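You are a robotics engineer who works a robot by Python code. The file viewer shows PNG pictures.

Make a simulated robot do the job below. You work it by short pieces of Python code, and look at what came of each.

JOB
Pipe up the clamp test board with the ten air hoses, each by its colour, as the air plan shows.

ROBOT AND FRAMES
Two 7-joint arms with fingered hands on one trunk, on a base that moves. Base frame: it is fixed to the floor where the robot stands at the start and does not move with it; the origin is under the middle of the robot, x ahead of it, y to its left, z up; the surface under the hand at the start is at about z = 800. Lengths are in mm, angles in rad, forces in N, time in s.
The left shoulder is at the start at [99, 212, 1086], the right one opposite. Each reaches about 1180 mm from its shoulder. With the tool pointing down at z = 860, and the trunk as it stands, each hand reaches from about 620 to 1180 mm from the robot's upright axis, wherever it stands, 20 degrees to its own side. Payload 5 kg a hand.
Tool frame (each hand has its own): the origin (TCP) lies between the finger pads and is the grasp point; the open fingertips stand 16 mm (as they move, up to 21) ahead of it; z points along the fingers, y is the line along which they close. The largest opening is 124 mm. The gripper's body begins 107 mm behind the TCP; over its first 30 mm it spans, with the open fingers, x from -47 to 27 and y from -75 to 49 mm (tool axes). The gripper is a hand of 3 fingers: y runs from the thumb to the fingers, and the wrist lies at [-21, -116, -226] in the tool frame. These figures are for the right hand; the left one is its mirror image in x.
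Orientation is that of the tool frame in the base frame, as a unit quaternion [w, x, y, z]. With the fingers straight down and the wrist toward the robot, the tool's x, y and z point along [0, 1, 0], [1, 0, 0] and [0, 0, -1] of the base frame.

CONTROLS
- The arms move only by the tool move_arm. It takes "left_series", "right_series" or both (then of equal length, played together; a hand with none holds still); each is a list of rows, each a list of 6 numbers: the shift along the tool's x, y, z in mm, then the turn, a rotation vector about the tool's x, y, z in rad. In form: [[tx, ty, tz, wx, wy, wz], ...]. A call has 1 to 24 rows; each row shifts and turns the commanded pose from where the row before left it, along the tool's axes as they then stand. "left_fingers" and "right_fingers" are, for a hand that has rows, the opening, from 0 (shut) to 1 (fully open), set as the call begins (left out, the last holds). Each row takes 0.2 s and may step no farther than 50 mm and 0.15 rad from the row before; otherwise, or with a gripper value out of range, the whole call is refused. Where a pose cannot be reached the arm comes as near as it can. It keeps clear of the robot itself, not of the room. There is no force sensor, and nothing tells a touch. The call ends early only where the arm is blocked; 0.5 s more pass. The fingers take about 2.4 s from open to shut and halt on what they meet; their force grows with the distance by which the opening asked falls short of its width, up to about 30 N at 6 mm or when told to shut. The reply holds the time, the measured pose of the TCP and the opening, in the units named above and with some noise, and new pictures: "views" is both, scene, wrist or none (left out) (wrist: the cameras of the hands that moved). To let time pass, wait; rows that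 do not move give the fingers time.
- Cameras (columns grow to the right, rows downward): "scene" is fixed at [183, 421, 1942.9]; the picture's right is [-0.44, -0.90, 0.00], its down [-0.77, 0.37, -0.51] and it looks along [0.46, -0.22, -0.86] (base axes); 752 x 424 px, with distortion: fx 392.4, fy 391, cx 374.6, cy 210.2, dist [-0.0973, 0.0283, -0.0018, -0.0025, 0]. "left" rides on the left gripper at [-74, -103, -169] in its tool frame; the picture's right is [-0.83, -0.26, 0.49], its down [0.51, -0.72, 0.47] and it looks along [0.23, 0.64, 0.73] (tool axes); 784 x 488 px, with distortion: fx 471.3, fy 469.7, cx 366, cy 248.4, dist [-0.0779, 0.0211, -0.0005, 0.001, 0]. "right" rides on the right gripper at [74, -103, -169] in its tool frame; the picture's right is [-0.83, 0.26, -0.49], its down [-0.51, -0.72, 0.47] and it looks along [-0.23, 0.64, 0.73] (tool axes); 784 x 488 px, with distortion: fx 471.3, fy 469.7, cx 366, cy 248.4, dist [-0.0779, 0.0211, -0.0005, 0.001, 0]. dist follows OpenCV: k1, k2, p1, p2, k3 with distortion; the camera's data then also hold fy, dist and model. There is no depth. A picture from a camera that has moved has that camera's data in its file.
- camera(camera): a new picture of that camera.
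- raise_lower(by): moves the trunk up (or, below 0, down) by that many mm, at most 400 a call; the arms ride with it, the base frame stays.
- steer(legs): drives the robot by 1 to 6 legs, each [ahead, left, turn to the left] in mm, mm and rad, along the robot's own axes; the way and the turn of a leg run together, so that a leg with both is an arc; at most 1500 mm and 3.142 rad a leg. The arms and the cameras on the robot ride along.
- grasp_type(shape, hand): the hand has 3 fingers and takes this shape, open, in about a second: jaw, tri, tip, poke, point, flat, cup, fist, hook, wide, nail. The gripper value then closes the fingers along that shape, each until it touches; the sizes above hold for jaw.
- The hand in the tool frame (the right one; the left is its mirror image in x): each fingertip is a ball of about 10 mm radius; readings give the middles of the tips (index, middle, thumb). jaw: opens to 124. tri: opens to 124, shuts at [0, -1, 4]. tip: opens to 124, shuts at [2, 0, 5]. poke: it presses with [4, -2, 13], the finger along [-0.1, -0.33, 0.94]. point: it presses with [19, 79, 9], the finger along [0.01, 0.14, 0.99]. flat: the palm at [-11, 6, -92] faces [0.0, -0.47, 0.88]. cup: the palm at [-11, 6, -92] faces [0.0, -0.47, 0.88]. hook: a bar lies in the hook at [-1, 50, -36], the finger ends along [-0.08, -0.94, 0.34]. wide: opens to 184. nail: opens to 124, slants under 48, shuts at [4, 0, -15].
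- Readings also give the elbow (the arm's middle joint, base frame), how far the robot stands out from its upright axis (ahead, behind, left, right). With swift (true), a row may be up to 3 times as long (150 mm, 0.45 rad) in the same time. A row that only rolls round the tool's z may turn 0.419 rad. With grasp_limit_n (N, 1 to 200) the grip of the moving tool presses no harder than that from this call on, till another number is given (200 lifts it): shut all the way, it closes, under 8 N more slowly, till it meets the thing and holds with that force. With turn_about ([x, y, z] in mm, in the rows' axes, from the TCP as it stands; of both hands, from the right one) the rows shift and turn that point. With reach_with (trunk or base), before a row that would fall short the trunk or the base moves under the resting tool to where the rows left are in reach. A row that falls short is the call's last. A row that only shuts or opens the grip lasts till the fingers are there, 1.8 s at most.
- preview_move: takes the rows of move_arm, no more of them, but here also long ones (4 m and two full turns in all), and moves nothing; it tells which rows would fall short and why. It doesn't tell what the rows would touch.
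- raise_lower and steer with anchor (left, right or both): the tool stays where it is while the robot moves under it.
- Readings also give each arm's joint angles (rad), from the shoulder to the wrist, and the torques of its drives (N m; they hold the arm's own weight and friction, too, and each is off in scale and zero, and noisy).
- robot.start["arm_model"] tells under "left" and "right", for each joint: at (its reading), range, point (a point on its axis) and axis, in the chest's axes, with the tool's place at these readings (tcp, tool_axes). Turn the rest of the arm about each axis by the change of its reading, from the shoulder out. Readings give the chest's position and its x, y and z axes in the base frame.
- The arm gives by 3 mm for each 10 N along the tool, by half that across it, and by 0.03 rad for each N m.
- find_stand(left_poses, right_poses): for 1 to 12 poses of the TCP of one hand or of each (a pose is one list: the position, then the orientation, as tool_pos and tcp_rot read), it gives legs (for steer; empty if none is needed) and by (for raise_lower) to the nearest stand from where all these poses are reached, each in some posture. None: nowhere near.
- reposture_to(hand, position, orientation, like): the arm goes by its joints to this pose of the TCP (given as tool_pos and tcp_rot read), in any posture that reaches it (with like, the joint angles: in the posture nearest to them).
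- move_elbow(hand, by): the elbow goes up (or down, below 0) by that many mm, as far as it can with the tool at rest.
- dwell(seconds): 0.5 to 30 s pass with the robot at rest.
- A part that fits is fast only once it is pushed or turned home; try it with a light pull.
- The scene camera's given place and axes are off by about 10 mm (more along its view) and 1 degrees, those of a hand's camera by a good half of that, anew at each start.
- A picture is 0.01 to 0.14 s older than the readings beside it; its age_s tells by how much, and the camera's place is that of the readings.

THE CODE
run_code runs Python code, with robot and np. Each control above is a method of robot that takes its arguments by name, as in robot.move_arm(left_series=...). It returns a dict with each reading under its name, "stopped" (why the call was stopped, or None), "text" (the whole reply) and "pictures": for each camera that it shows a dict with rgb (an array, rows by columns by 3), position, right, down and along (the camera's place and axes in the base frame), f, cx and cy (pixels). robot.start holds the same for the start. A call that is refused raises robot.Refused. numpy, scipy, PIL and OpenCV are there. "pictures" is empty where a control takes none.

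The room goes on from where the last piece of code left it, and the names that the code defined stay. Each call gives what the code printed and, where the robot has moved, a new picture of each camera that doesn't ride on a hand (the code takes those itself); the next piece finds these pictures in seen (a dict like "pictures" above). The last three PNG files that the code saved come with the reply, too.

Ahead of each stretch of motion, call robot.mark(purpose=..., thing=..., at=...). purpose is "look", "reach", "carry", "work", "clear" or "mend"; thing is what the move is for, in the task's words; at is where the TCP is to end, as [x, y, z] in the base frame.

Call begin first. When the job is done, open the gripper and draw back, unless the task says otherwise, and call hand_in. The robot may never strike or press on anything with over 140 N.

Request:
begin()

```text
The code runs in /workdir/runs/start0.
time: 0.0
left_tool_pos: [574.0, 539.9, 1185.0]
left_tcp_rot: [0.0, 0.707, 0.707, 0.0]
left_opening: 123.6
left_shape: jaw
left_fingertips: [[-8.5, 71.3, 4.5], [15.9, 70.7, 5.0], [1.0, -71.8, 2.2]]
left_joint angles: [0.869, 1.679, 0.421, 1.895, 1.669, -1.55, 0.367]
left_joint torques: [16.44, 25.56, 12.49, -3.79, -0.64, 0.67, 0.42]
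left_elbow: [117.1, 683.0, 1154.6]
right_tool_pos: [751.0, -28.0, 1168.5]
right_tcp_rot: [0.0, 0.707, 0.707, 0.0]
right_opening: 123.8
right_shape: jaw
right_fingertips: [[9.4, 71.1, 3.8], [-16.2, 71.9, 5.1], [0.4, -72.1, 2.9]]
right_joint angles: [2.213, 0.419, -0.883, 1.768, 1.028, -2.011, 1.021]
right_joint torques: [42.03, -1.28, 15.65, 2.02, 0.1, 0.88, 0.15]
right_elbow: [547.8, -377.8, 1113.5]
trunk travel left (down, up): [-275.0, 288.0]
robot x, y, heading: [1.6, 2.5, -0.001]
stands out: [847.0, 297.0, 765.0, 472.0]
chest position: [83.4, 0.2, 1098.6]
chest axes: [[0.8074, 0.0, -0.59], [0.0, 1.0, 0.0], [0.59, 0.0, 0.8074]]
at 0 s; pictures: scene
```

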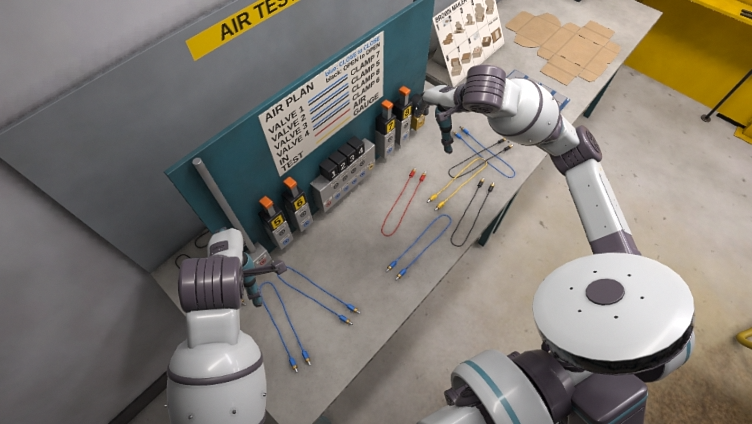

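```python
from PIL import Image
import cv2, json
print({k:(v if k not in('pictures','text','arm_model') else '...') for k,v in robot.start.items()})
print(robot.start['arm_model'])
def save(p,name,scale=1,crop=None):
    im=Image.fromarray(p['rgb'])
    if crop: im=im.crop(crop)
    if scale!=1: im=im.resize((int(im.width*scale),int(im.height*scale)),Image.LANCZOS)
    im.save(name)
P={}
for c in ['scene','left','right']:
    r=robot.camera(camera=c); P[c]=r['pictures'][c]
    print({k:v for k,v in P[c].items() if k!='rgb'})
save(P['scene'],'s.png',3,(160,20,600,400))
save(P['left'],'l.png',1.6);save(P['right'],'r.png',1.6)
```

```text
{'stopped': None, 'text': '...', 'time': 0.0, 'left_tool_pos': [574.0, 539.9, 1185.0], 'left_tcp_rot': [0.0, 0.707, 0.707, 0.0], 'left_opening': 123.6, 'left_shape': 'jaw', 'left_fingertips': [[-8.5, 71.3, 4.5], [15.9, 70.7, 5.0], [1.0, -71.8, 2.2]], 'left_joint angles': [0.869, 1.679, 0.421, 1.895, 1.669, -1.55, 0.367], 'left_joint torques': [16.44, 25.56, 12.49, -3.79, -0.64, 0.67, 0.42], 'left_elbow': [117.1, 683.0, 1154.6], 'right_tool_pos': [751.0, -28.0, 1168.5], 'right_tcp_rot': [0.0, 0.707, 0.707, 0.0], 'right_opening': 123.8, 'right_shape': 'jaw', 'right_fingertips': [[9.4, 71.1, 3.8], [-16.2, 71.9, 5.1], [0.4, -72.1, 2.9]], 'right_joint angles': [2.213, 0.419, -0.883, 1.768, 1.028, -2.011, 1.021], 'right_joint torques': [42.03, -1.28, 15.65, 2.02, 0.1, 0.88, 0.15], 'right_elbow': [547.8, -377.8, 1113.5], 'trunk travel left (down, up)': [-275.0, 288.0], 'robot x, y, heading': [1.6, 2.5, -0.001], 'stands out': [847.0, 297.0, 765.0, 472.0], 'chest position': [83.4, 0.2, 1098.6], 'chest axes': [[0.8074, 0.0, -0.59], [0.0, 1.0, 0.0], [0.59, 0.0, 0.8074]], 'pictures': '...', 'arm_model': '...'}
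{'left': {'at': [0.86935, 1.67883, 0.4208, 1.89473, 1.66853, -1.5502, 0.36669], 'range': [[-1.15192, 2.96706], [-0.40143, 2.56563], [-2.56563, 2.56563], [0.03491, 2.51327], [-2.86234, 2.86234], [-2.00713, 2.00713], [-3.00197, 3.00197]], 'point': [[20.0, 127.9, 0.0], [20.0, 211.7, 0.0], [8.2, 354.4, 10.0], [-9.4, 685.8, 67.7], [32.1, 668.5, 206.4], [119.3, 561.0, 472.9], [171.9, 561.0, 456.9]], 'axis': [[0.0, -1.0, 0.0], [0.6453, 0.0, 0.764], [0.0823, -0.9942, -0.0695], [0.9568, 0.0984, -0.2735], [-0.2905, 0.3581, -0.8873], [-0.104, -0.9337, -0.3427], [-0.957, 0.0001, 0.29]], 'slides': [False, False, False, False, False, False, False], 'tcp': [345.8, 539.6, 359.1], 'tool_axes': [[0.0001, 1.0, -0.0003], [0.8076, 0.0001, 0.5898], [0.5898, -0.0003, -0.8076]]}, 'right': {'at': [2.21255, 0.41923, -0.88226, 1.76872, 1.028, -2.0101, 1.02067], 'range': [[-1.15192, 2.96706], [-0.40143, 2.56563], [-2.56563, 2.56563], [0.03491, 2.51327], [-2.86234, 2.86234], [-2.00713, 2.00713], [-3.00197, 3.00197]], 'point': [[20.0, -128.0, 0.0], [20.0, -211.7, 0.0], [125.0, -270.2, 78.5], [365.4, -381.2, 286.6], [352.1, -281.5, 392.2], [271.1, -49.8, 565.2], [323.8, -49.8, 549.2]], 'axis': [[0.0, -1.0, 0.0], [0.5986, 0.0, -0.8011], [0.7317, -0.4071, 0.5467], [-0.6694, -0.5804, 0.4637], [-0.2698, 0.7716, 0.5761], [0.247, -0.5228, 0.8159], [0.9571, -0.0001, -0.2897]], 'slides': [False, False, False, False, False, False, False], 'tcp': [497.7, -28.5, 451.4], 'tool_axes': [[0.0001, 1.0, 0.0001], [0.8074, -0.0001, 0.59], [0.59, 0.0, -0.8074]]}}
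{'position': array([ 183. ,  421. , 1942.9]), 'right': array([-0.4357, -0.9001,  0.    ]), 'down': array([-0.7743,  0.3748, -0.5099]), 'along': array([ 0.459 , -0.2222, -0.8602]), 'f': 392.4, 'cx': 374.6, 'cy': 210.2, 'fy': 391.0, 'dist': array([-0.0973,  0.0283, -0.0018, -0.0025,  0.    ]), 'model': 'radial', 'age_s': 0.038}
{'position': array([ 471.5,  465.2, 1352.8]), 'right': array([-0.2625, -0.8298, -0.4925]), 'down': array([-0.7214,  0.5077, -0.471 ]), 'along': array([ 0.6409,  0.2317, -0.7319]), 'f': 471.3, 'cx': 366.0, 'cy': 248.4, 'fy': 469.7, 'dist': array([-0.0779,  0.0211, -0.0005,  0.001 ,  0.    ]), 'model': 'radial', 'age_s': 0.047}
{'position': array([ 649.7,   44.7, 1337.7]), 'right': array([ 0.2619, -0.829 ,  0.4942]), 'down': array([-0.7217, -0.5081, -0.4701]), 'along': array([ 0.6408, -0.2335, -0.7314]), 'f': 471.3, 'cx': 366.0, 'cy': 248.4, 'fy': 469.7, 'dist': array([-0.0779,  0.0211, -0.0005,  0.001 ,  0.    ]), 'model': 'radial', 'age_s': 0.028}
at 0 s; pictures: s.png, l.png, r.png
```

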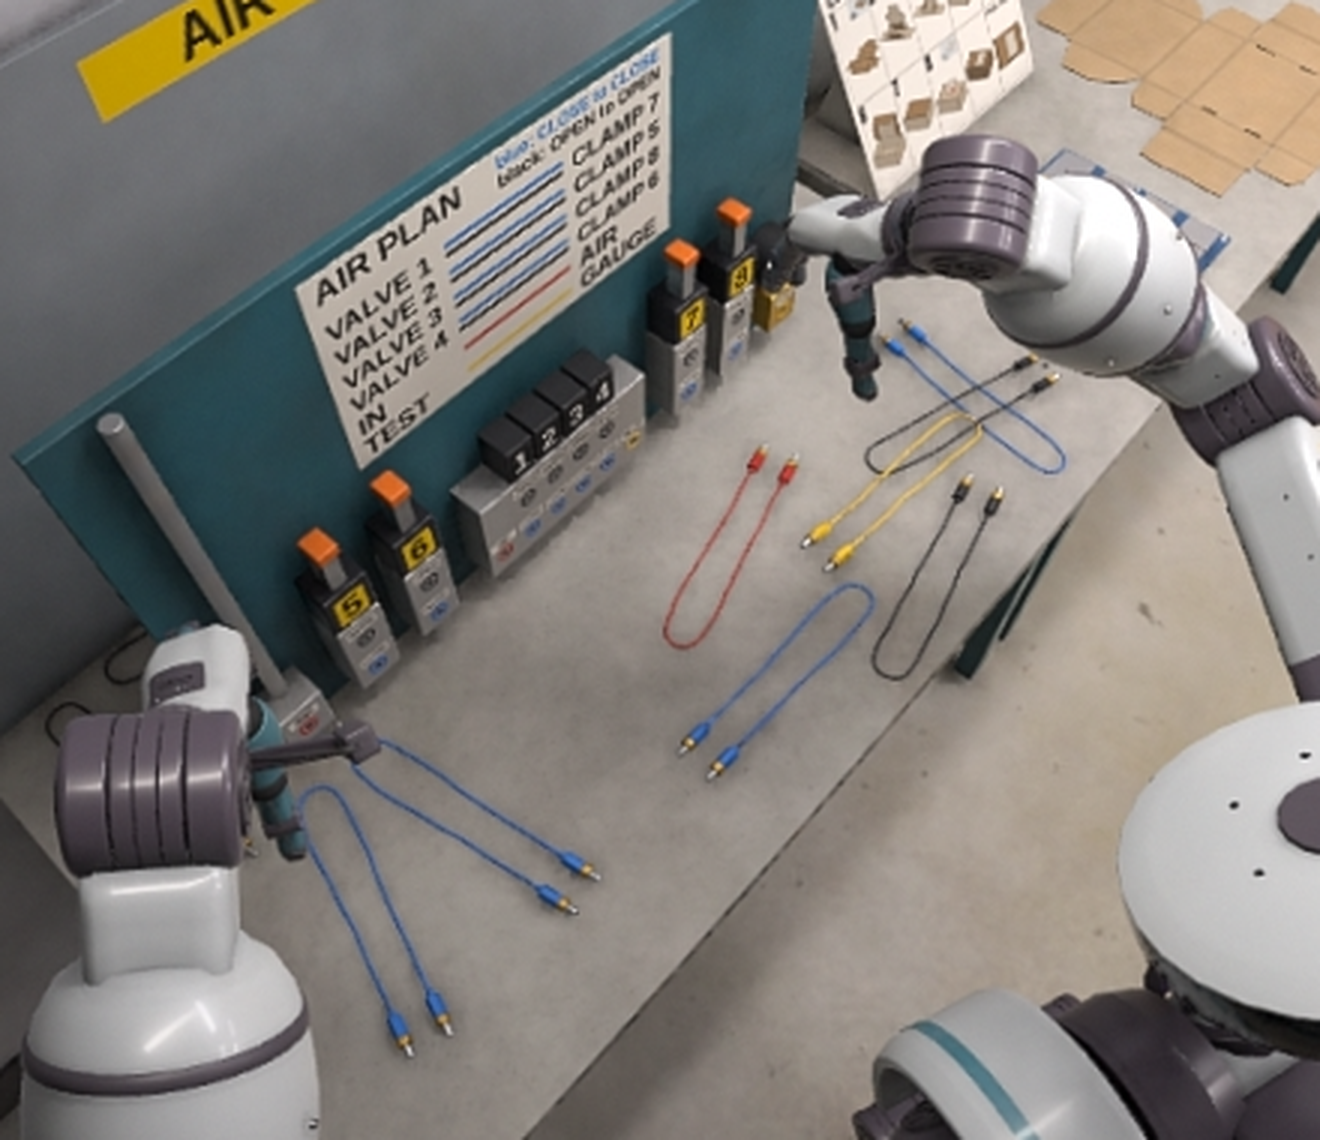

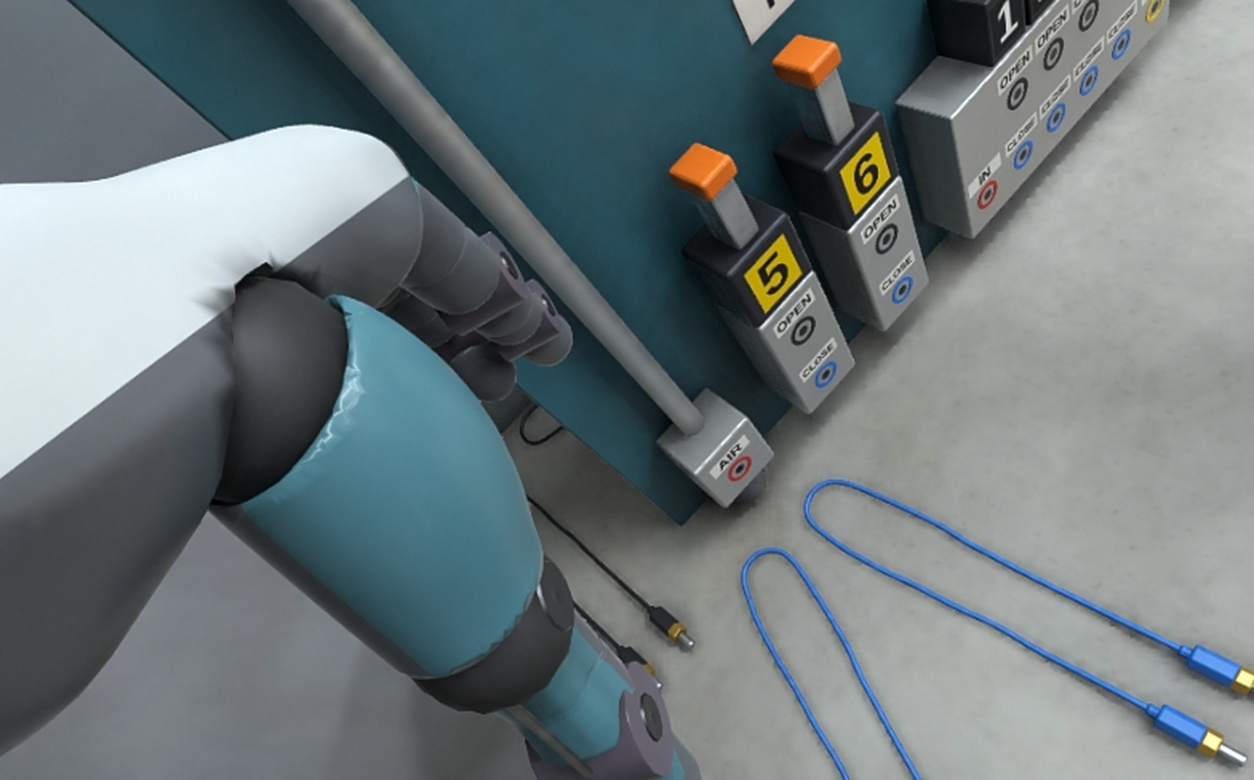

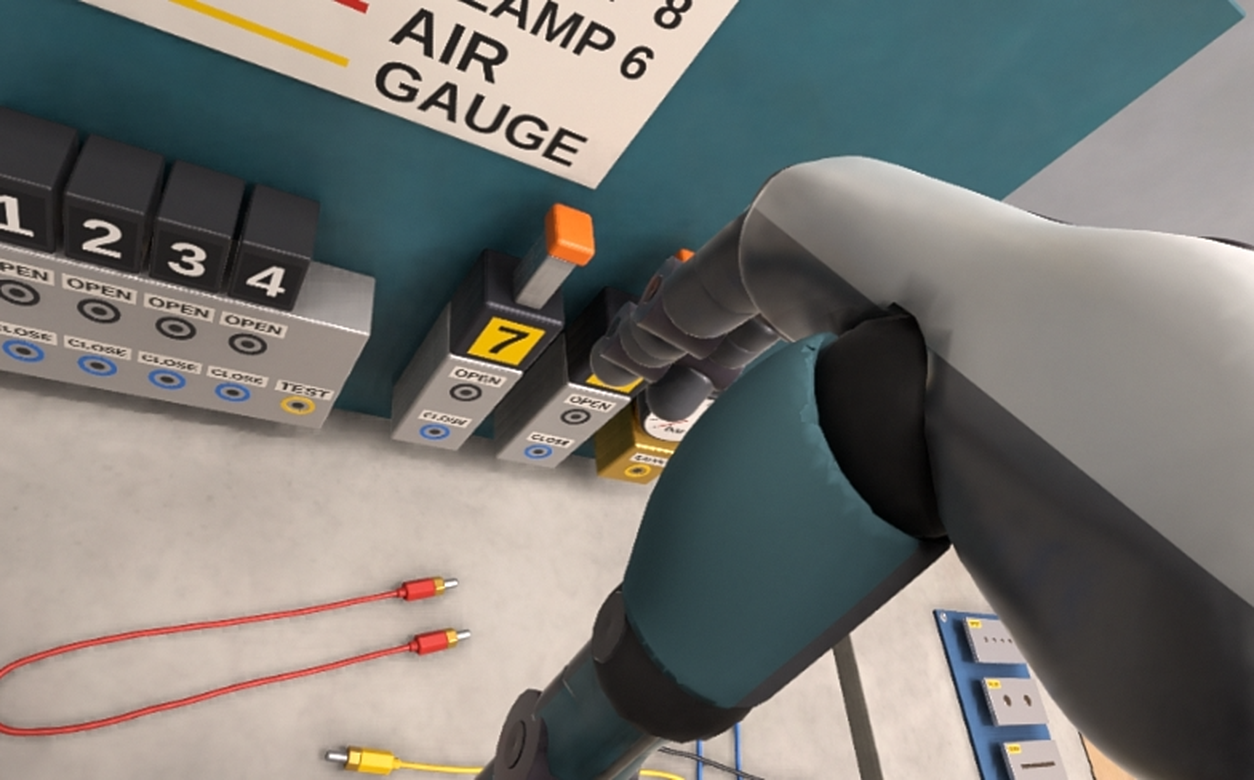

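```python
from scipy.spatial.transform import Rotation as Rot
def Kof(p): return np.array([[p['f'],0,p['cx']],[0,p['fy'],p['cy']],[0,0,1.]])
def Rof(p): return np.array([p['right'],p['down'],p['along']])
def ray(p,uv):
    n=cv2.undistortPointsIter(np.array([[uv]],float),Kof(p),np.array(p['dist'],float),None,None,(cv2.TERM_CRITERIA_COUNT|cv2.TERM_CRITERIA_EPS,50,1e-9))[0,0]
    d=Rof(p).T@np.array([n[0],n[1],1.]); return np.array(p['position'],float),d/np.linalg.norm(d)
def onz(p,uv,z):
    o,d=ray(p,uv); return o+d*(z-o[2])/d[2]
def onplane(p,uv,p0,n):
    o,d=ray(p,uv); return o+d*((np.array(p0)-o)@n)/(d@n)
def proj(p,X):
    X=np.atleast_2d(X).astype(float); c=(X-p['position'])@Rof(p).T
    uv,_=cv2.projectPoints(c,np.zeros(3),np.zeros(3),Kof(p),np.array(p['dist'],float)); return uv[:,0]
def tri(obs):
    A=np.zeros((3,3));b=np.zeros(3)
    for p,uv in obs:
        o,d=ray(p,uv);M=np.eye(3)-np.outer(d,d);A+=M;b+=M@o
    X=np.linalg.solve(A,b)
    return X,[np.linalg.norm(np.cross(X-ray(p,uv)[0],ray(p,uv)[1])) for p,uv in obs]
def avg(cam,n=6):
    ps=[robot.camera(camera=cam)['pictures'][cam] for i in range(n)]
    p=dict(ps[0]); p['rgb']=np.mean([q['rgb'] for q in ps],0).round().astype(np.uint8)
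    for k in ['position','right','down','along']: p[k]=np.mean([q[k] for q in ps],0)
    return p
def zoom(p,name,crop,scale,grid=20):
    from PIL import ImageDraw
    im=Image.fromarray(p['rgb']).crop(crop); im=im.resize((im.width*scale,im.height*scale),Image.BICUBIC)
    d=ImageDraw.Draw(im)
    if grid:
        for u in range((crop[0]//grid+1)*grid,crop[2],grid):
            x=(u-crop[0]+.5)*scale; d.line([x,0,x,8],fill=(255,255,0)); d.text((x+2,8),str(u),fill=(255,0,255))
        for v in range((crop[1]//grid+1)*grid,crop[3],grid):
            y=(v-crop[1]+.5)*scale; d.line([0,y,8,y],fill=(255,255,0)); d.text((10,y-4),str(v),fill=(255,0,255))
    im.save(name); return im
P0={c:avg(c) for c in ['scene','left','right']}
zoom(P0['scene'],'a.png',(245,20,405,190),7)
zoom(P0['scene'],'b.png',(240,90,440,290),6)
zoom(P0['scene'],'c.png',(360,100,540,290),6)
```

```text
at 0 s; pictures: a.png, b.png, c.png
```

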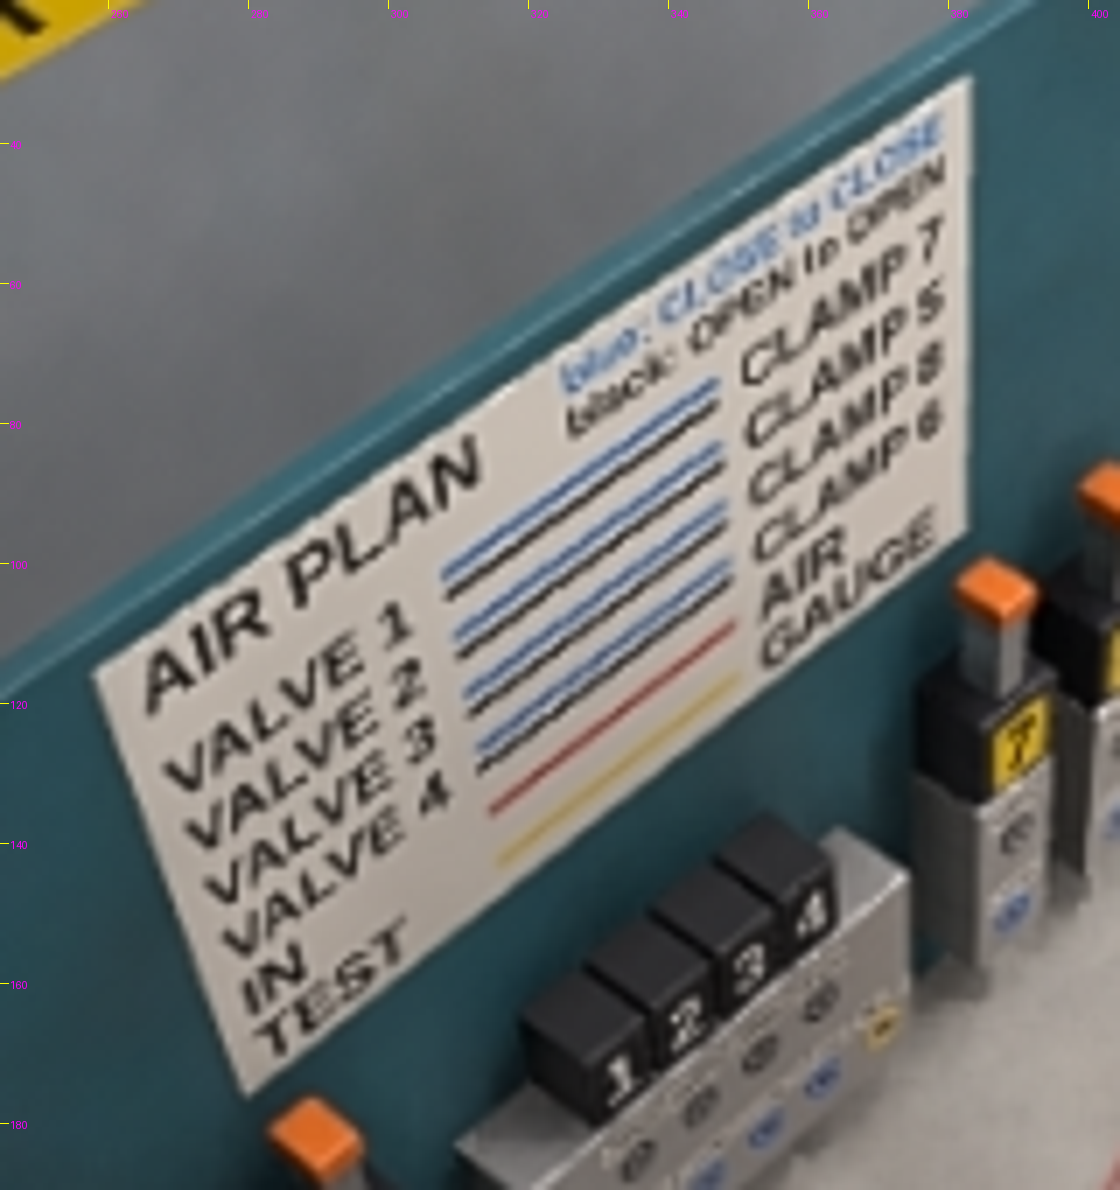

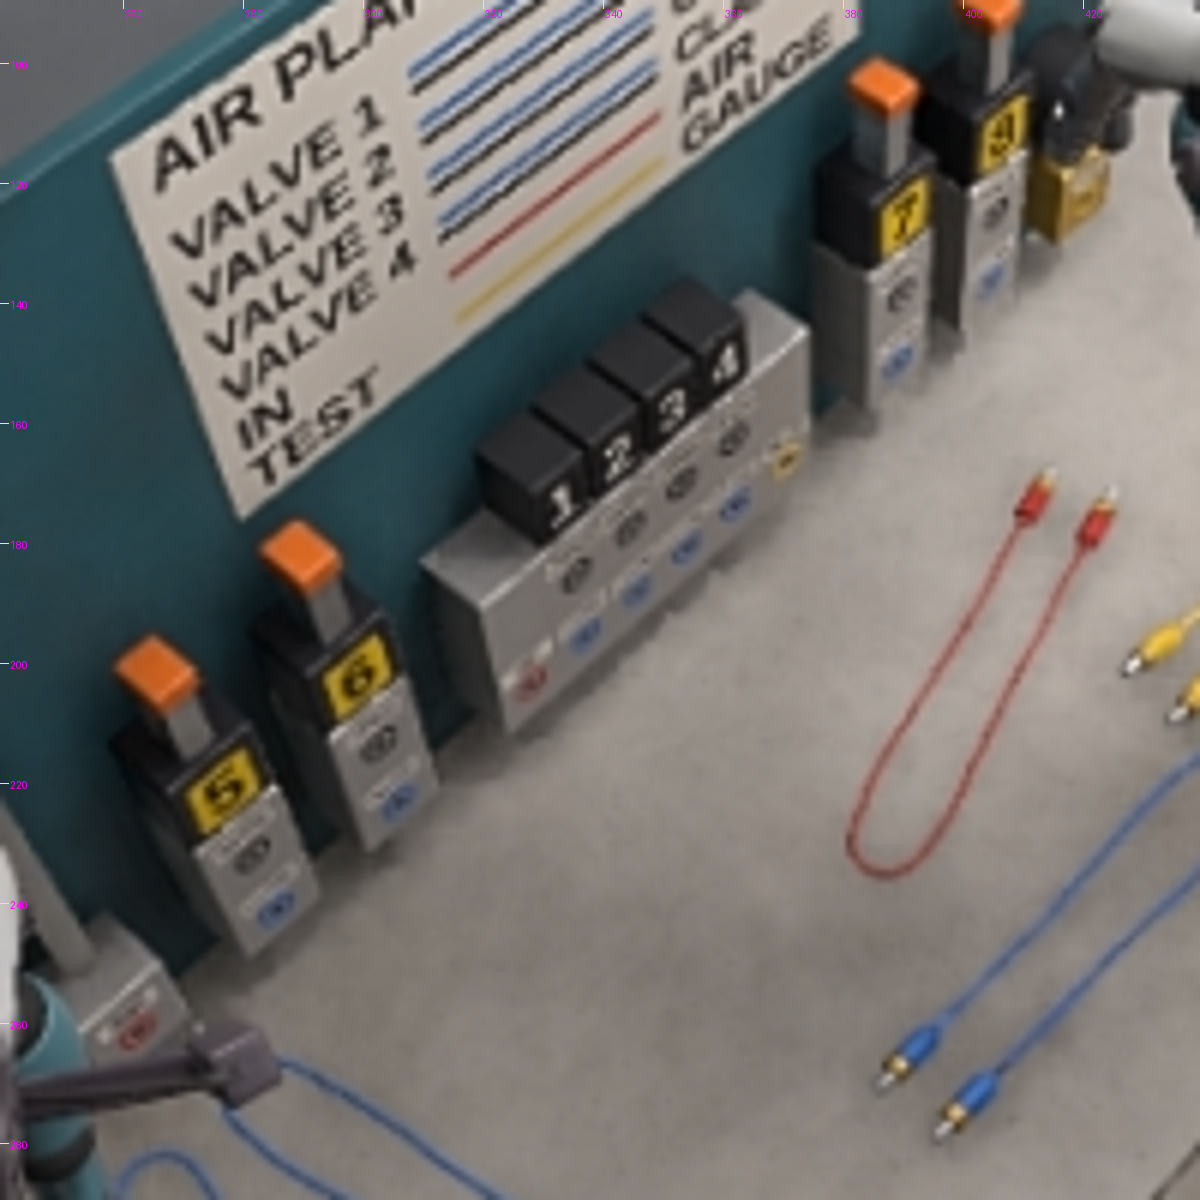

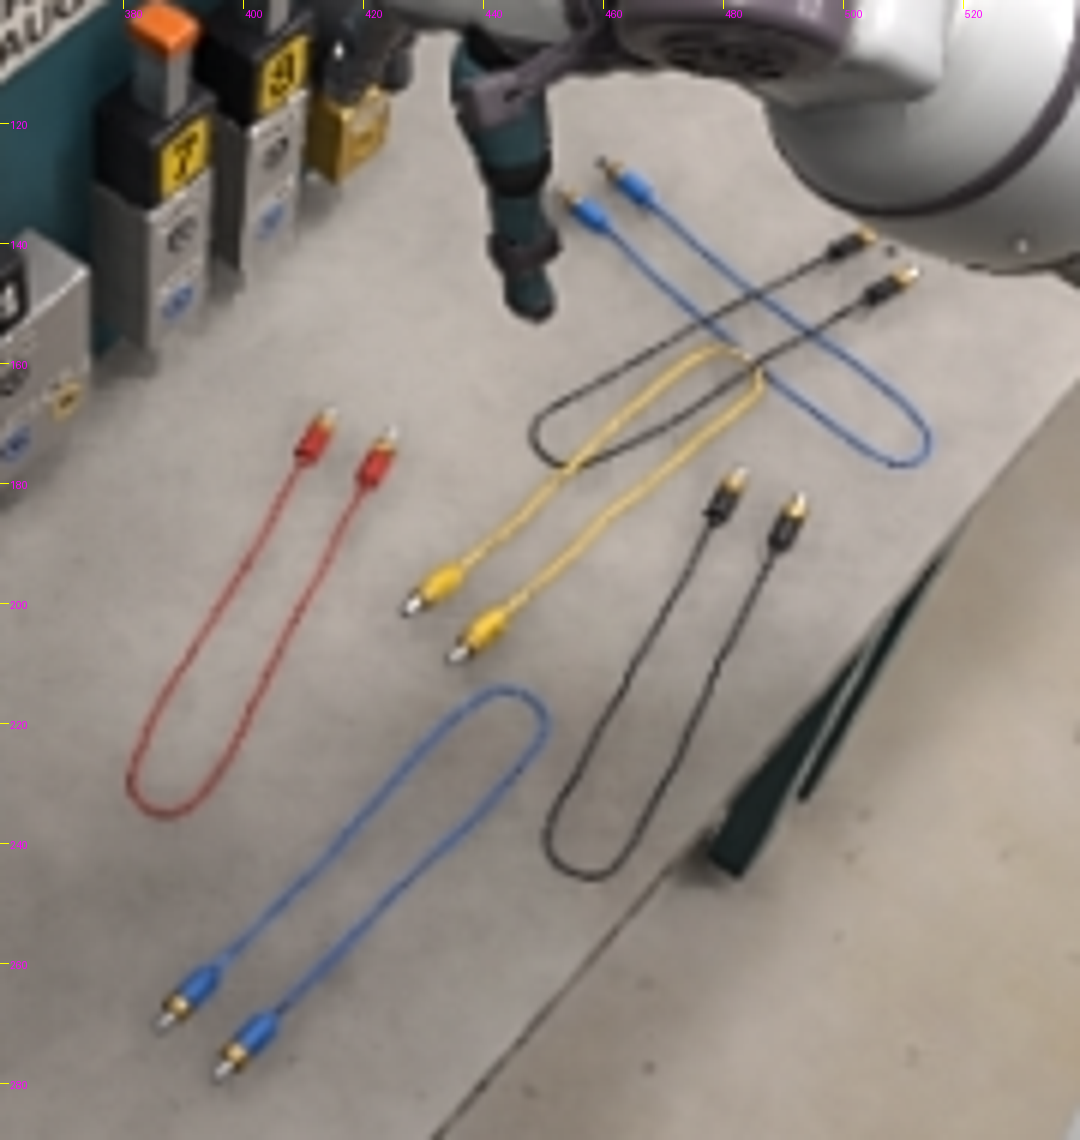

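```python
zoom(P0['left'],'a.png',(430,0,760,330),4)
zoom(P0['right'],'b.png',(0,140,440,320),3)
zoom(P0['scene'],'c.png',(150,215,380,390),6)
```

```text
at 0 s; pictures: a.png, b.png, c.png
```

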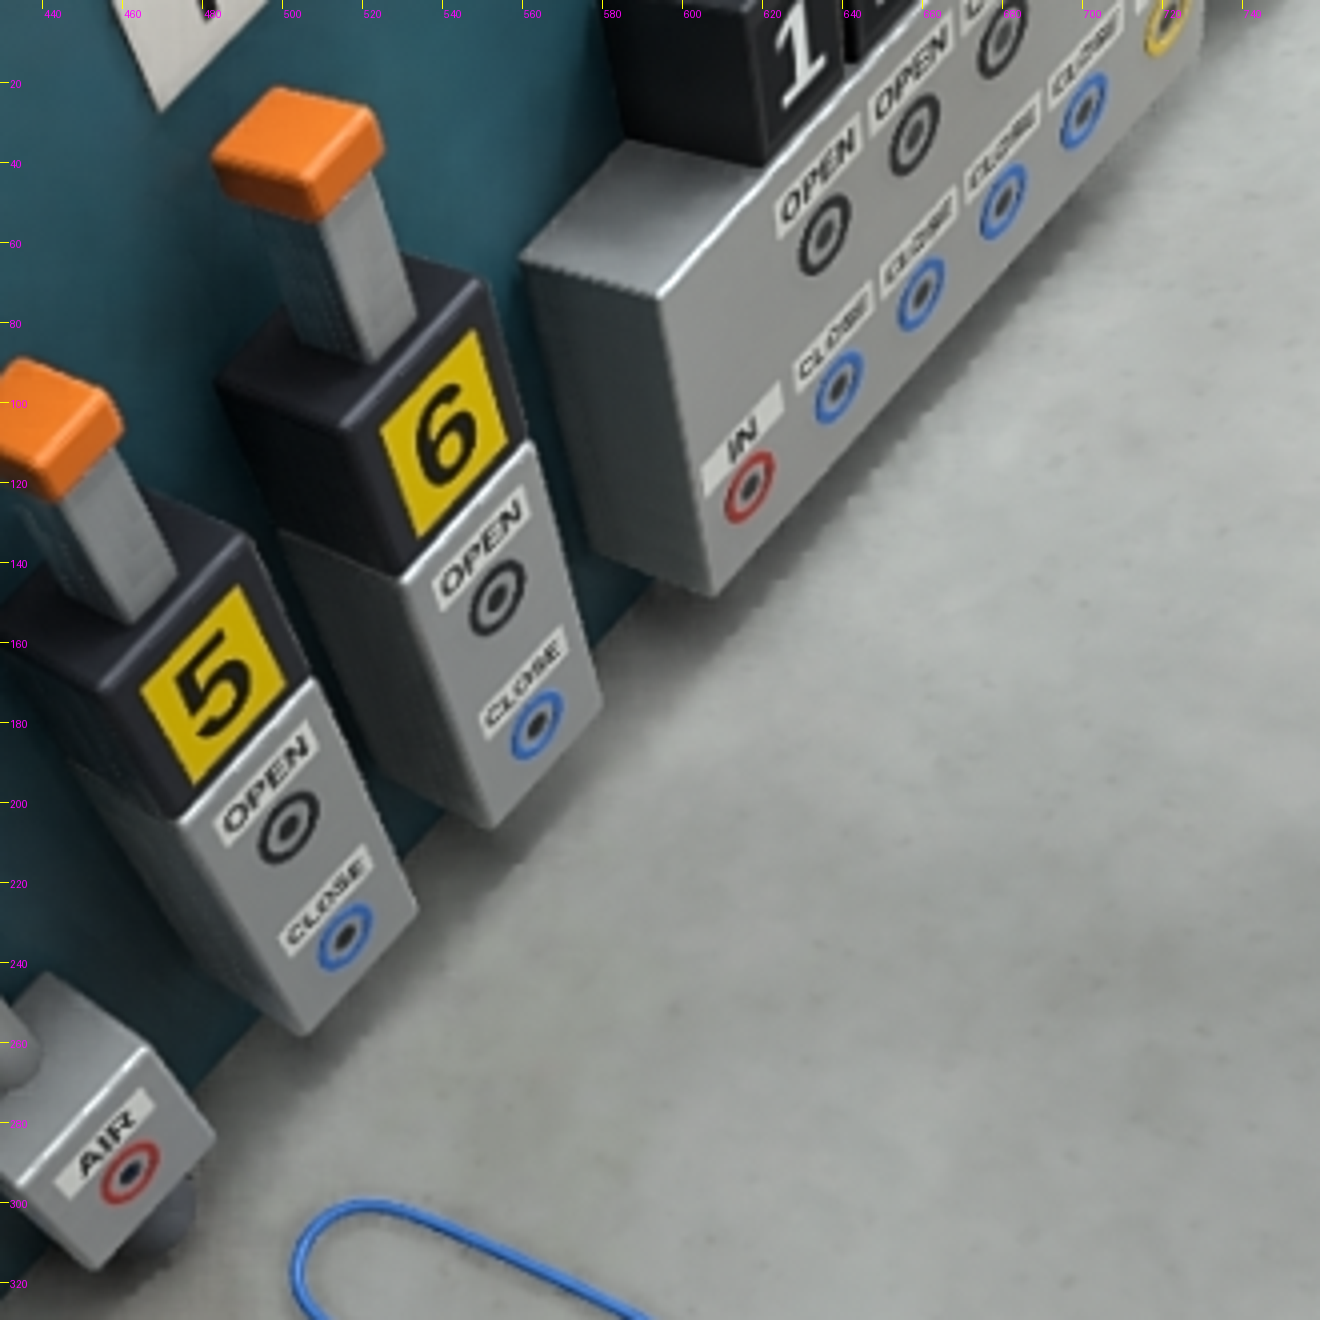

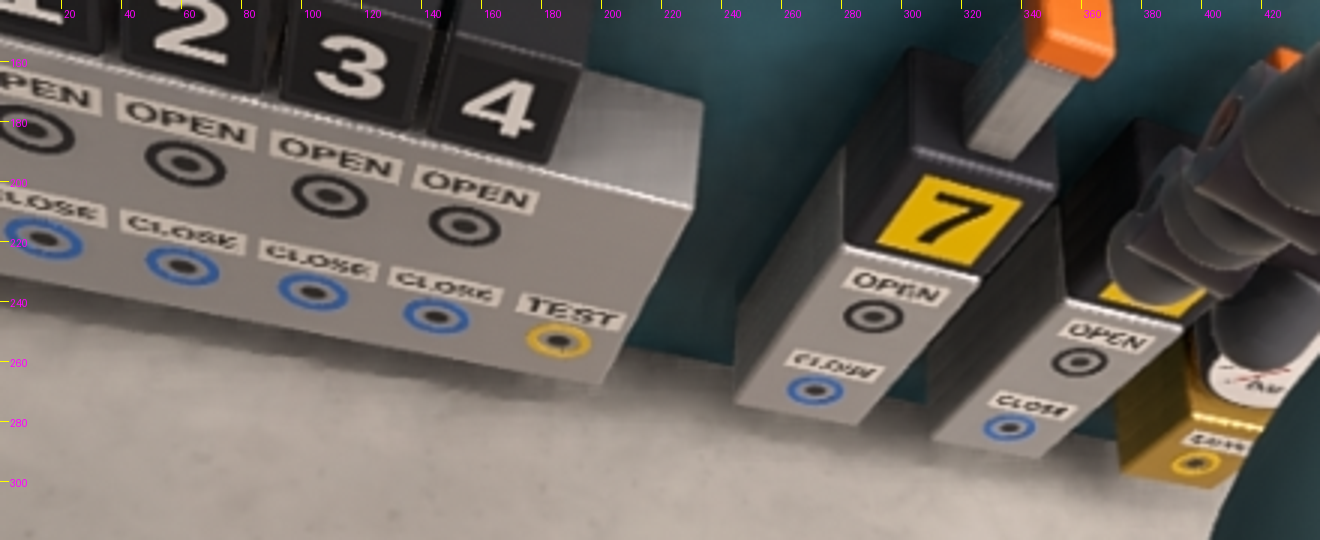

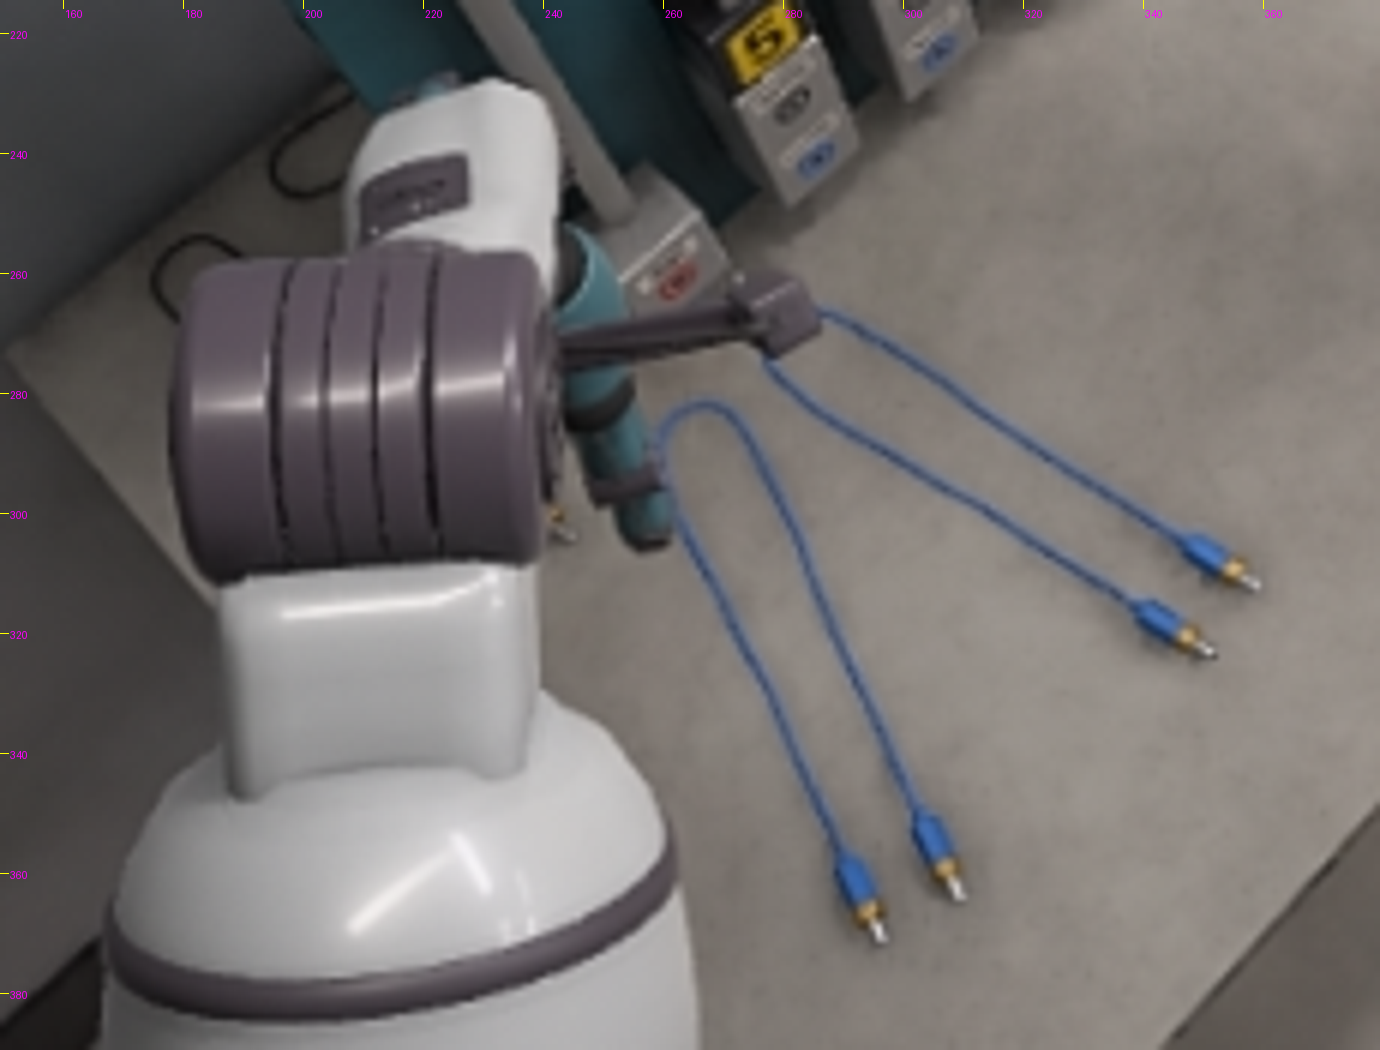

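```python
def Z(x,y,c,s): return (c[0]+x/s-.5,c[1]+y/s-.5)
L={k:Z(*v,(430,0),4) for k,v in dict(AIR=(130,1173),C5=(345,937),O5=(289,827),C6=(537,725),O6=(497,598),IN=(749,487),C1=(839,387),C2=(921,293),C3=(1003,202),C4=(1083,111),O1=(824,235),O2=(914,135),O3=(1001,38),TEST=(1167,18)).items()}
Rr={k:Z(*v,(0,140),3) for k,v in dict(O1=(35,131),O2=(185,163),O3=(329,196),O4=(464,226),C1=(44,239),C2=(182,266),C3=(313,292),C4=(436,316),TEST=(558,341),O7=(873,317),C7=(815,390),O8=(1079,362),C8=(1009,428),GAUGE=(1195,464)).items()}
S={k:Z(*v,(240,90),6) for k,v in dict(AIR=(137,1032),C5=(276,908),O5=(252,854),C6=(398,802),O6=(378,744),IN=(531,684),C1=(585,637),C2=(637,592),C3=(687,548),C4=(735,504),TEST=(786,460),O1=(576,574),O2=(630,528),O3=(682,483),O4=(733,439),O7=(902,298),C7=(897,361),O8=(996,214),C8=(990,279),GAUGE=(1085,200)).items()}
np.set_printoptions(precision=1,suppress=True,linewidth=150)
port0={}
for k in S:
    obs=[(P0['scene'],S[k])]
    if k in L: obs.append((P0['left'],L[k]))
    if k in Rr: obs.append((P0['right'],Rr[k]))
    X,e=tri(obs); port0[k]=X
    print(k,X,np.array(e), tri(obs[1:]) if len(obs)==3 else '')
# plugs
pl={}
for k,(a,b,c,s) in dict(b1a=((1185,543),(1258,585),(150,215),6),b1b=((1138,607),(1215,655),(150,215),6),b2a=((920,812),(961,897),(150,215),6),b2b=((843,853),(882,940),(150,215),6),
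   b3a=((217,970),(157,1025),(360,100),6),b3b=((274,1017),(216,1076),(360,100),6),ra=((305,462),(333,410),(360,100),6),rb=((367,486),(393,428),(360,100),6),
   ya=((460,570),(405,610),(360,100),6),yb=((503,616),(450,659),(360,100),6),k1a=((716,520),(741,468),(360,100),6),k1b=((779,549),(802,494),(360,100),6),
   k2a=((830,252),(885,230),(360,100),6),k2b=((864,298),(916,270),(360,100),6),b4a=((607,226),(560,190),(360,100),6),b4b=((652,198),(601,160),(360,100),6)).items():
    A=onz(P0['scene'],Z(*a,c,s),808);B=onz(P0['scene'],Z(*b,c,s),808); pl[k]=(A,B)
    print(k,A,B,np.linalg.norm(B-A).round(1),np.degrees(np.arctan2(*(B-A)[[1,0]])).round())
print(tri([(P0['scene'],Z(333,410,(360,100),6)),(P0['right'],(457/1.6,583/1.6))]))
print(tri([(P0['scene'],Z(405,610,(360,100),6)),(P0['right'],(326/1.6,756/1.6))]))
print(tri([(P0['scene'],Z(1215,655,(150,215),6)),(P0['left'],(1243/1.6,761/1.6))]))
print(onz(P0['left'],(693/1.6,647/1.6),808),onz(P0['left'],(650/1.6,609/1.6),808))
for uv in [(151,271),(432,290),(540,163),(318,424),(662,13),(175,262),(195,243)]: print(uv,onz(P0['scene'],uv,800))
```

```text
AIR [ 630.3  500.3 1083.2] [1.4 1.4] 
C5 [733.1 438.7 952.7] [4.8 4.8] 
O5 [738.2 438.5 997.4] [4. 4.] 
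C6 [787.6 363.4 911. ] [5.4 5.4] 
O6 [787.6 363.9 967.6] [4.4 4.4] 
IN [831.8 273.9 897. ] [5.1 5.1] 
C1 [853.4 232.2 885.4] [4.  6.4 2.7] (array([855. , 232.1, 886.5]), [np.float64(4.492731217936862), np.float64(4.492731217936845)])
C2 [867.3 196.  886.4] [4.  6.4 2.6] (array([869.1, 196.1, 887.3]), [np.float64(4.417584218135596), np.float64(4.417584218135859)])
C3 [881.4 159.9 886.6] [3.7 5.9 2.4] (array([883.1, 160. , 887.4]), [np.float64(4.125946063608729), np.float64(4.125946063608537)])
C4 [895.5 124.  887.5] [3.  5.5 2.6] (array([897. , 124.1, 888.1]), [np.float64(3.998043148995404), np.float64(3.998043148995575)])
TEST [910.1  86.  887.9] [2.7 5.2 2.5] (array([911.5,  86.3, 888.2]), [np.float64(3.857624523530343), np.float64(3.8576245235301716)])
O1 [854.4 231.7 942.9] [3.6 6.1 2.7] (array([856.1, 231.7, 943.7]), [np.float64(4.340424632815351), np.float64(4.340424632815605)])
O2 [867.6 195.8 944.6] [3.5 5.7 2.3] (array([869.4, 196. , 945.1]), [np.float64(3.951411687837852), np.float64(3.951411687837856)])
O3 [881.9 159.7 944.6] [3.2 5.5 2.4] (array([883.6, 159.9, 945. ]), [np.float64(3.9431145624370383), np.float64(3.9431145624368336)])
O4 [894.5 122.6 942.9] [0.3 0.3] 
O7 [941.7  -2.3 945.7] [0.8 0.8] 
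C7 [942.6  -2.1 888.6] [0.3 0.3] 
O8 [968.7 -76.  951.4] [0.2 0.2] 
C8 [965.7 -74.7 899.1] [0.9 0.9] 
GAUGE [ 994.7 -154.1  902. ] [0.4 0.4] 
b1a [529.6 343.7 808. ] [494.7 320.2 808. ] 42.1 -146.0
b1b [510.  377.4 808. ] [472.2 353.3 808. ] 44.8 -148.0
b2a [463.7 508.7 808. ] [419.4 505.5 808. ] 44.4 -176.0
b2b [461.4 548.1 808. ] [417.  545.4 808. ] 44.5 -177.0
b3a [592.3 149.5 808. ] [578.5 191.5 808. ] 44.2 108.0
b3b [556.  135.2 808. ] [540.3 176.9 808. ] 44.6 111.0
ra [858.9 -47.2 808. ] [885.3 -80.7 808. ] 42.8 -52.0
rb [827.7 -71.8 808. ] [ 858.  -106.7  808. ] 46.2 -49.0
ya [752.8 -91.3 808. ] [742.9 -49.  808. ] 43.4 103.0
yb [715.  -97.6 808. ] [703.4 -55.8 808. ] 43.4 105.0
k1a [ 717.3 -245.5  808. ] [ 742.2 -280.2  808. ] 42.7 -54.0
k1b [ 683.9 -267.7  808. ] [ 710.5 -302.7  808. ] 43.9 -53.0
k2a [ 858.3 -428.   808. ] [ 858.2 -471.6  808. ] 43.6 -90.0
k2b [ 817.8 -425.6  808. ] [ 822.3 -469.9  808. ] 44.5 -84.0
b4a [ 937.8 -309.7  808. ] [ 976.7 -298.6  808. ] 40.5 16.0
b4b [ 945.5 -349.1  808. ] [ 987.5 -336.9  808. ] 43.7 16.0
(array([882.8, -78. , 813.2]), [np.float64(0.8592534232229609), np.float64(0.8592534232228174)])
(array([736.9, -42.2, 821.8]), [np.float64(1.385014723927295), np.float64(1.38501472392747)])
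(array([482.7, 351.4, 765.1]), [np.float64(0.8307461199738918), np.float64(0.8307461199739626)])
[676.3 625.6 808. ] [719.9 647.9 808. ]
(151, 271) [898.4 864.8 800. ]
(432, 290) [461.7  91.9 800. ]
(540, 163) [ 708.1 -518.8  800. ]
(318, 424) [268.6 543.2 800. ]
(662, 13) [ 1223.8 -1791.    800. ]
(175, 262) [896.3 786.3 800. ]
(195, 243) [935.8 710.7 800. ]
at 0 s; pictures: none, as the robot has not moved
```

```python
import os
print(os.cpu_count())
zoom(P0['left'],'a.png',(700,390,784,488),12,10)
zoom(P0['right'],'b.png',(195,350,305,488),9,10)
zoom(P0['left'],'c.png',(310,230,450,450),5,10)
print([m for m in dir(robot) if not m.startswith('_')])
```

```text
2
['Refused', 'start']
at 0 s; pictures: a.png, b.png, c.png
```

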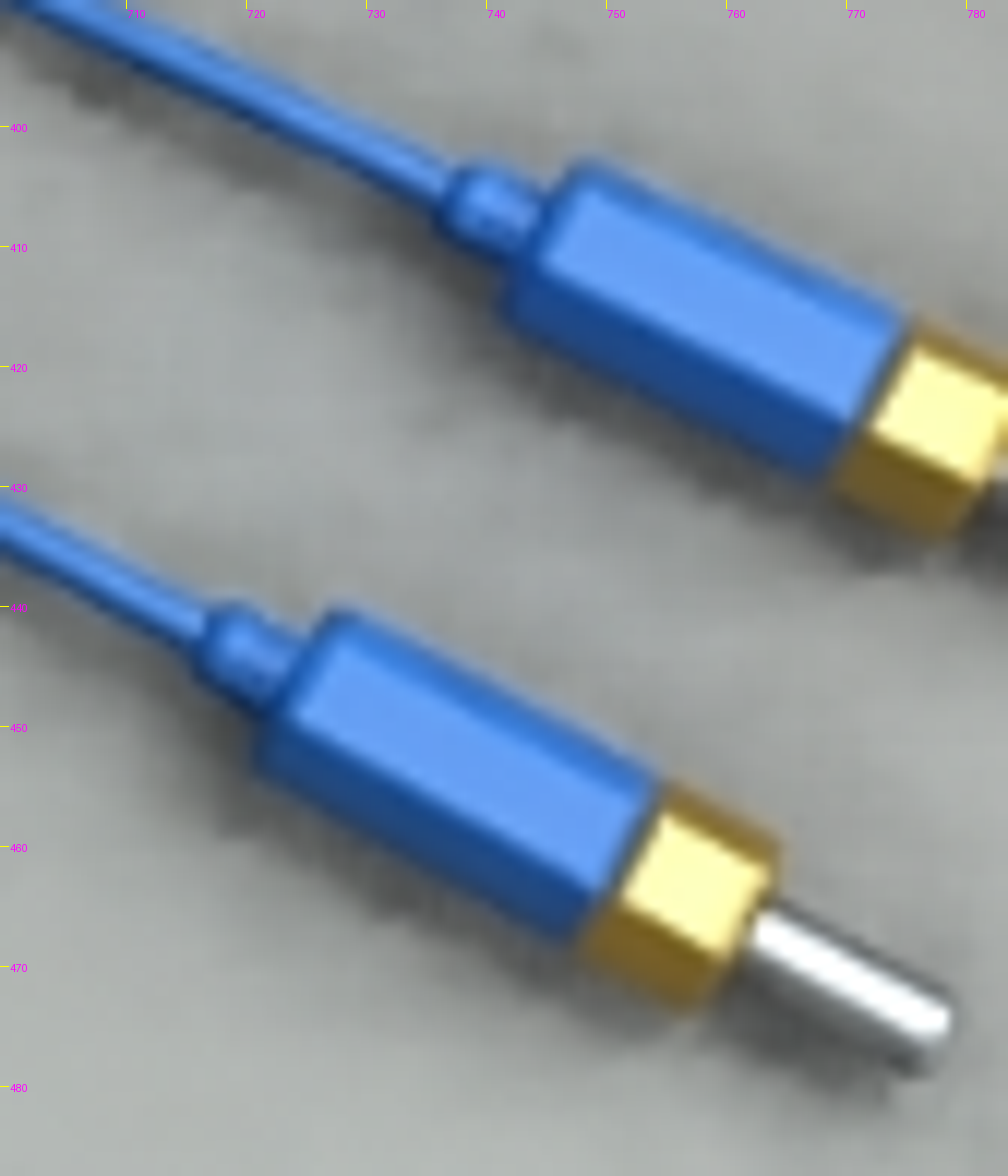

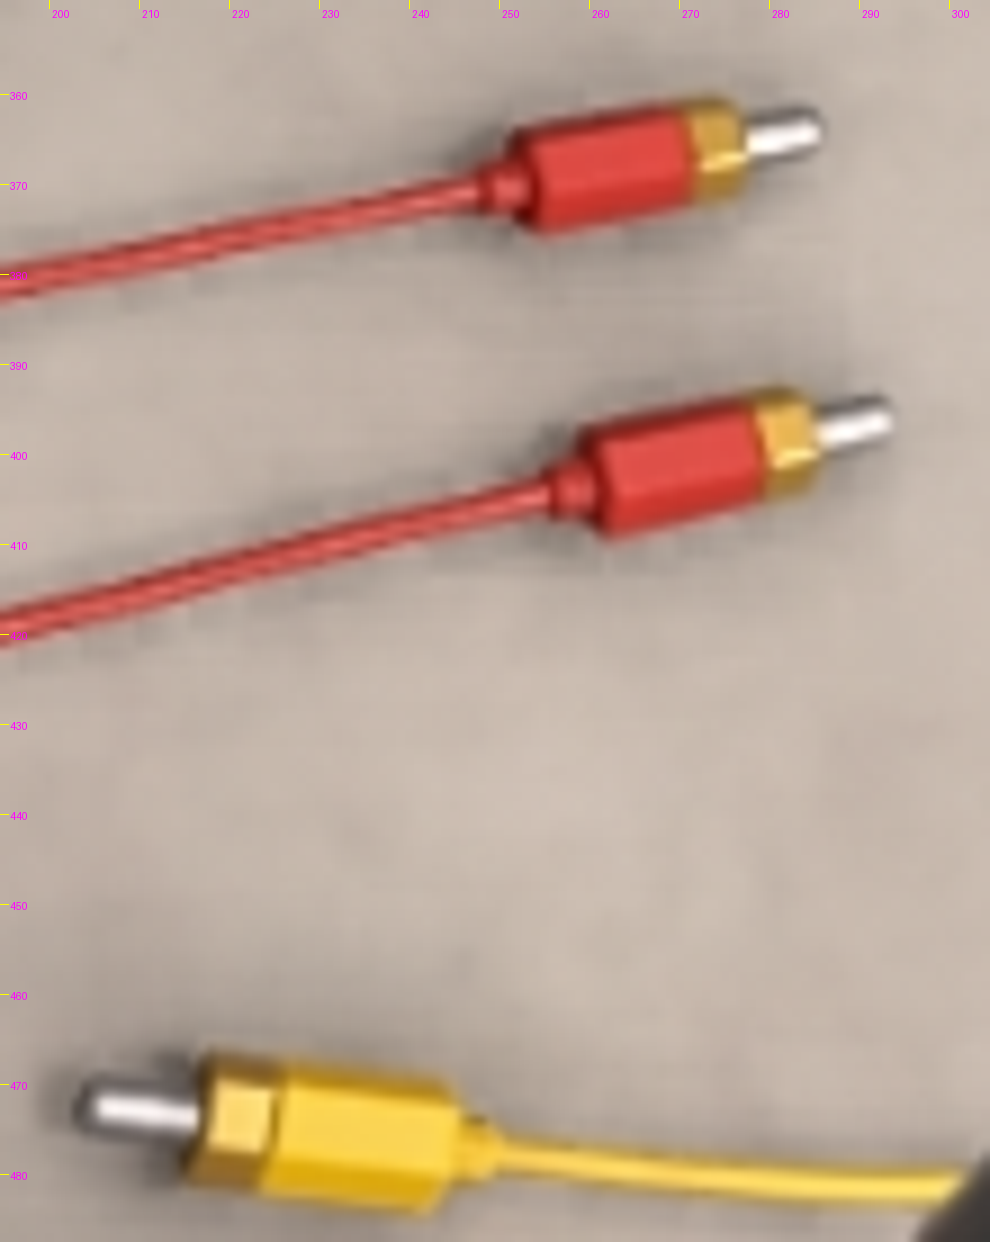

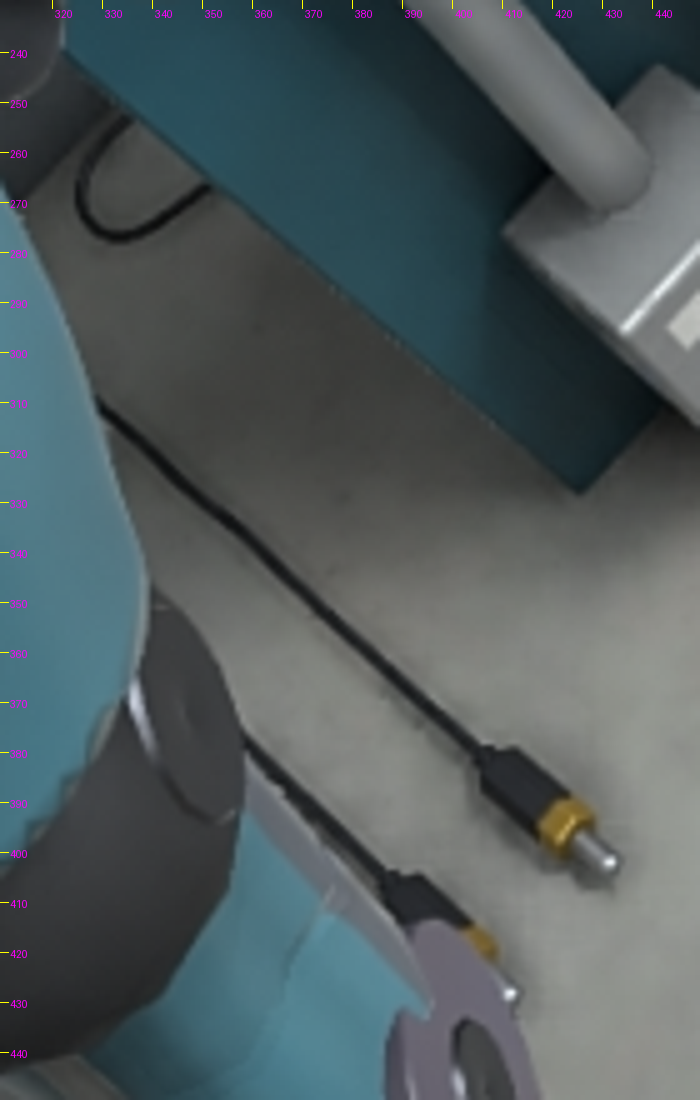

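```python
np.set_printoptions(precision=3,suppress=True,linewidth=160)
rs=[robot.camera(camera='right') for i in range(12)]
print(rs[0].keys()); print(rs[0]['text'])
print(np.array([r['pictures']['right']['position'] for r in rs]).std(0),np.array([r['pictures']['right']['along'] for r in rs]).std(0))
for k in ['right_tool_pos','right_tcp_rot','right_joint angles','robot x, y, heading']:
    if k in rs[0]: print(k,np.array([r[k] for r in rs]).mean(0),np.array([r[k] for r in rs]).std(0))
print(np.array([r['pictures']['right']['rgb'] for r in rs]).astype(float).std(0).mean())
r=robot.preview_move(right_series=[[0,0,100,0,0,0],[0,0,0,0,0,1.5]]); print(r)
```

```text
dict_keys(['stopped', 'text', 'taken', 'pictures'])
taken
[0. 0. 0.] [0. 0. 0.]
3.7869759738190134
{'stopped': None, 'text': 'every row is in reach\nright fingertips at the last pose, as now bent (base frame): [[765.0, -99.0, 1065.0], [740.0, -101.0, 1064.0], [746.0, 43.0, 1067.0]]', 'every row is in reach': '', 'right fingertips at the last pose, as now bent (base frame)': [[765.0, -99.0, 1065.0], [740.0, -101.0, 1064.0], [746.0, 43.0, 1067.0]], 'pictures': {}}
at 0 s; pictures: scene
```

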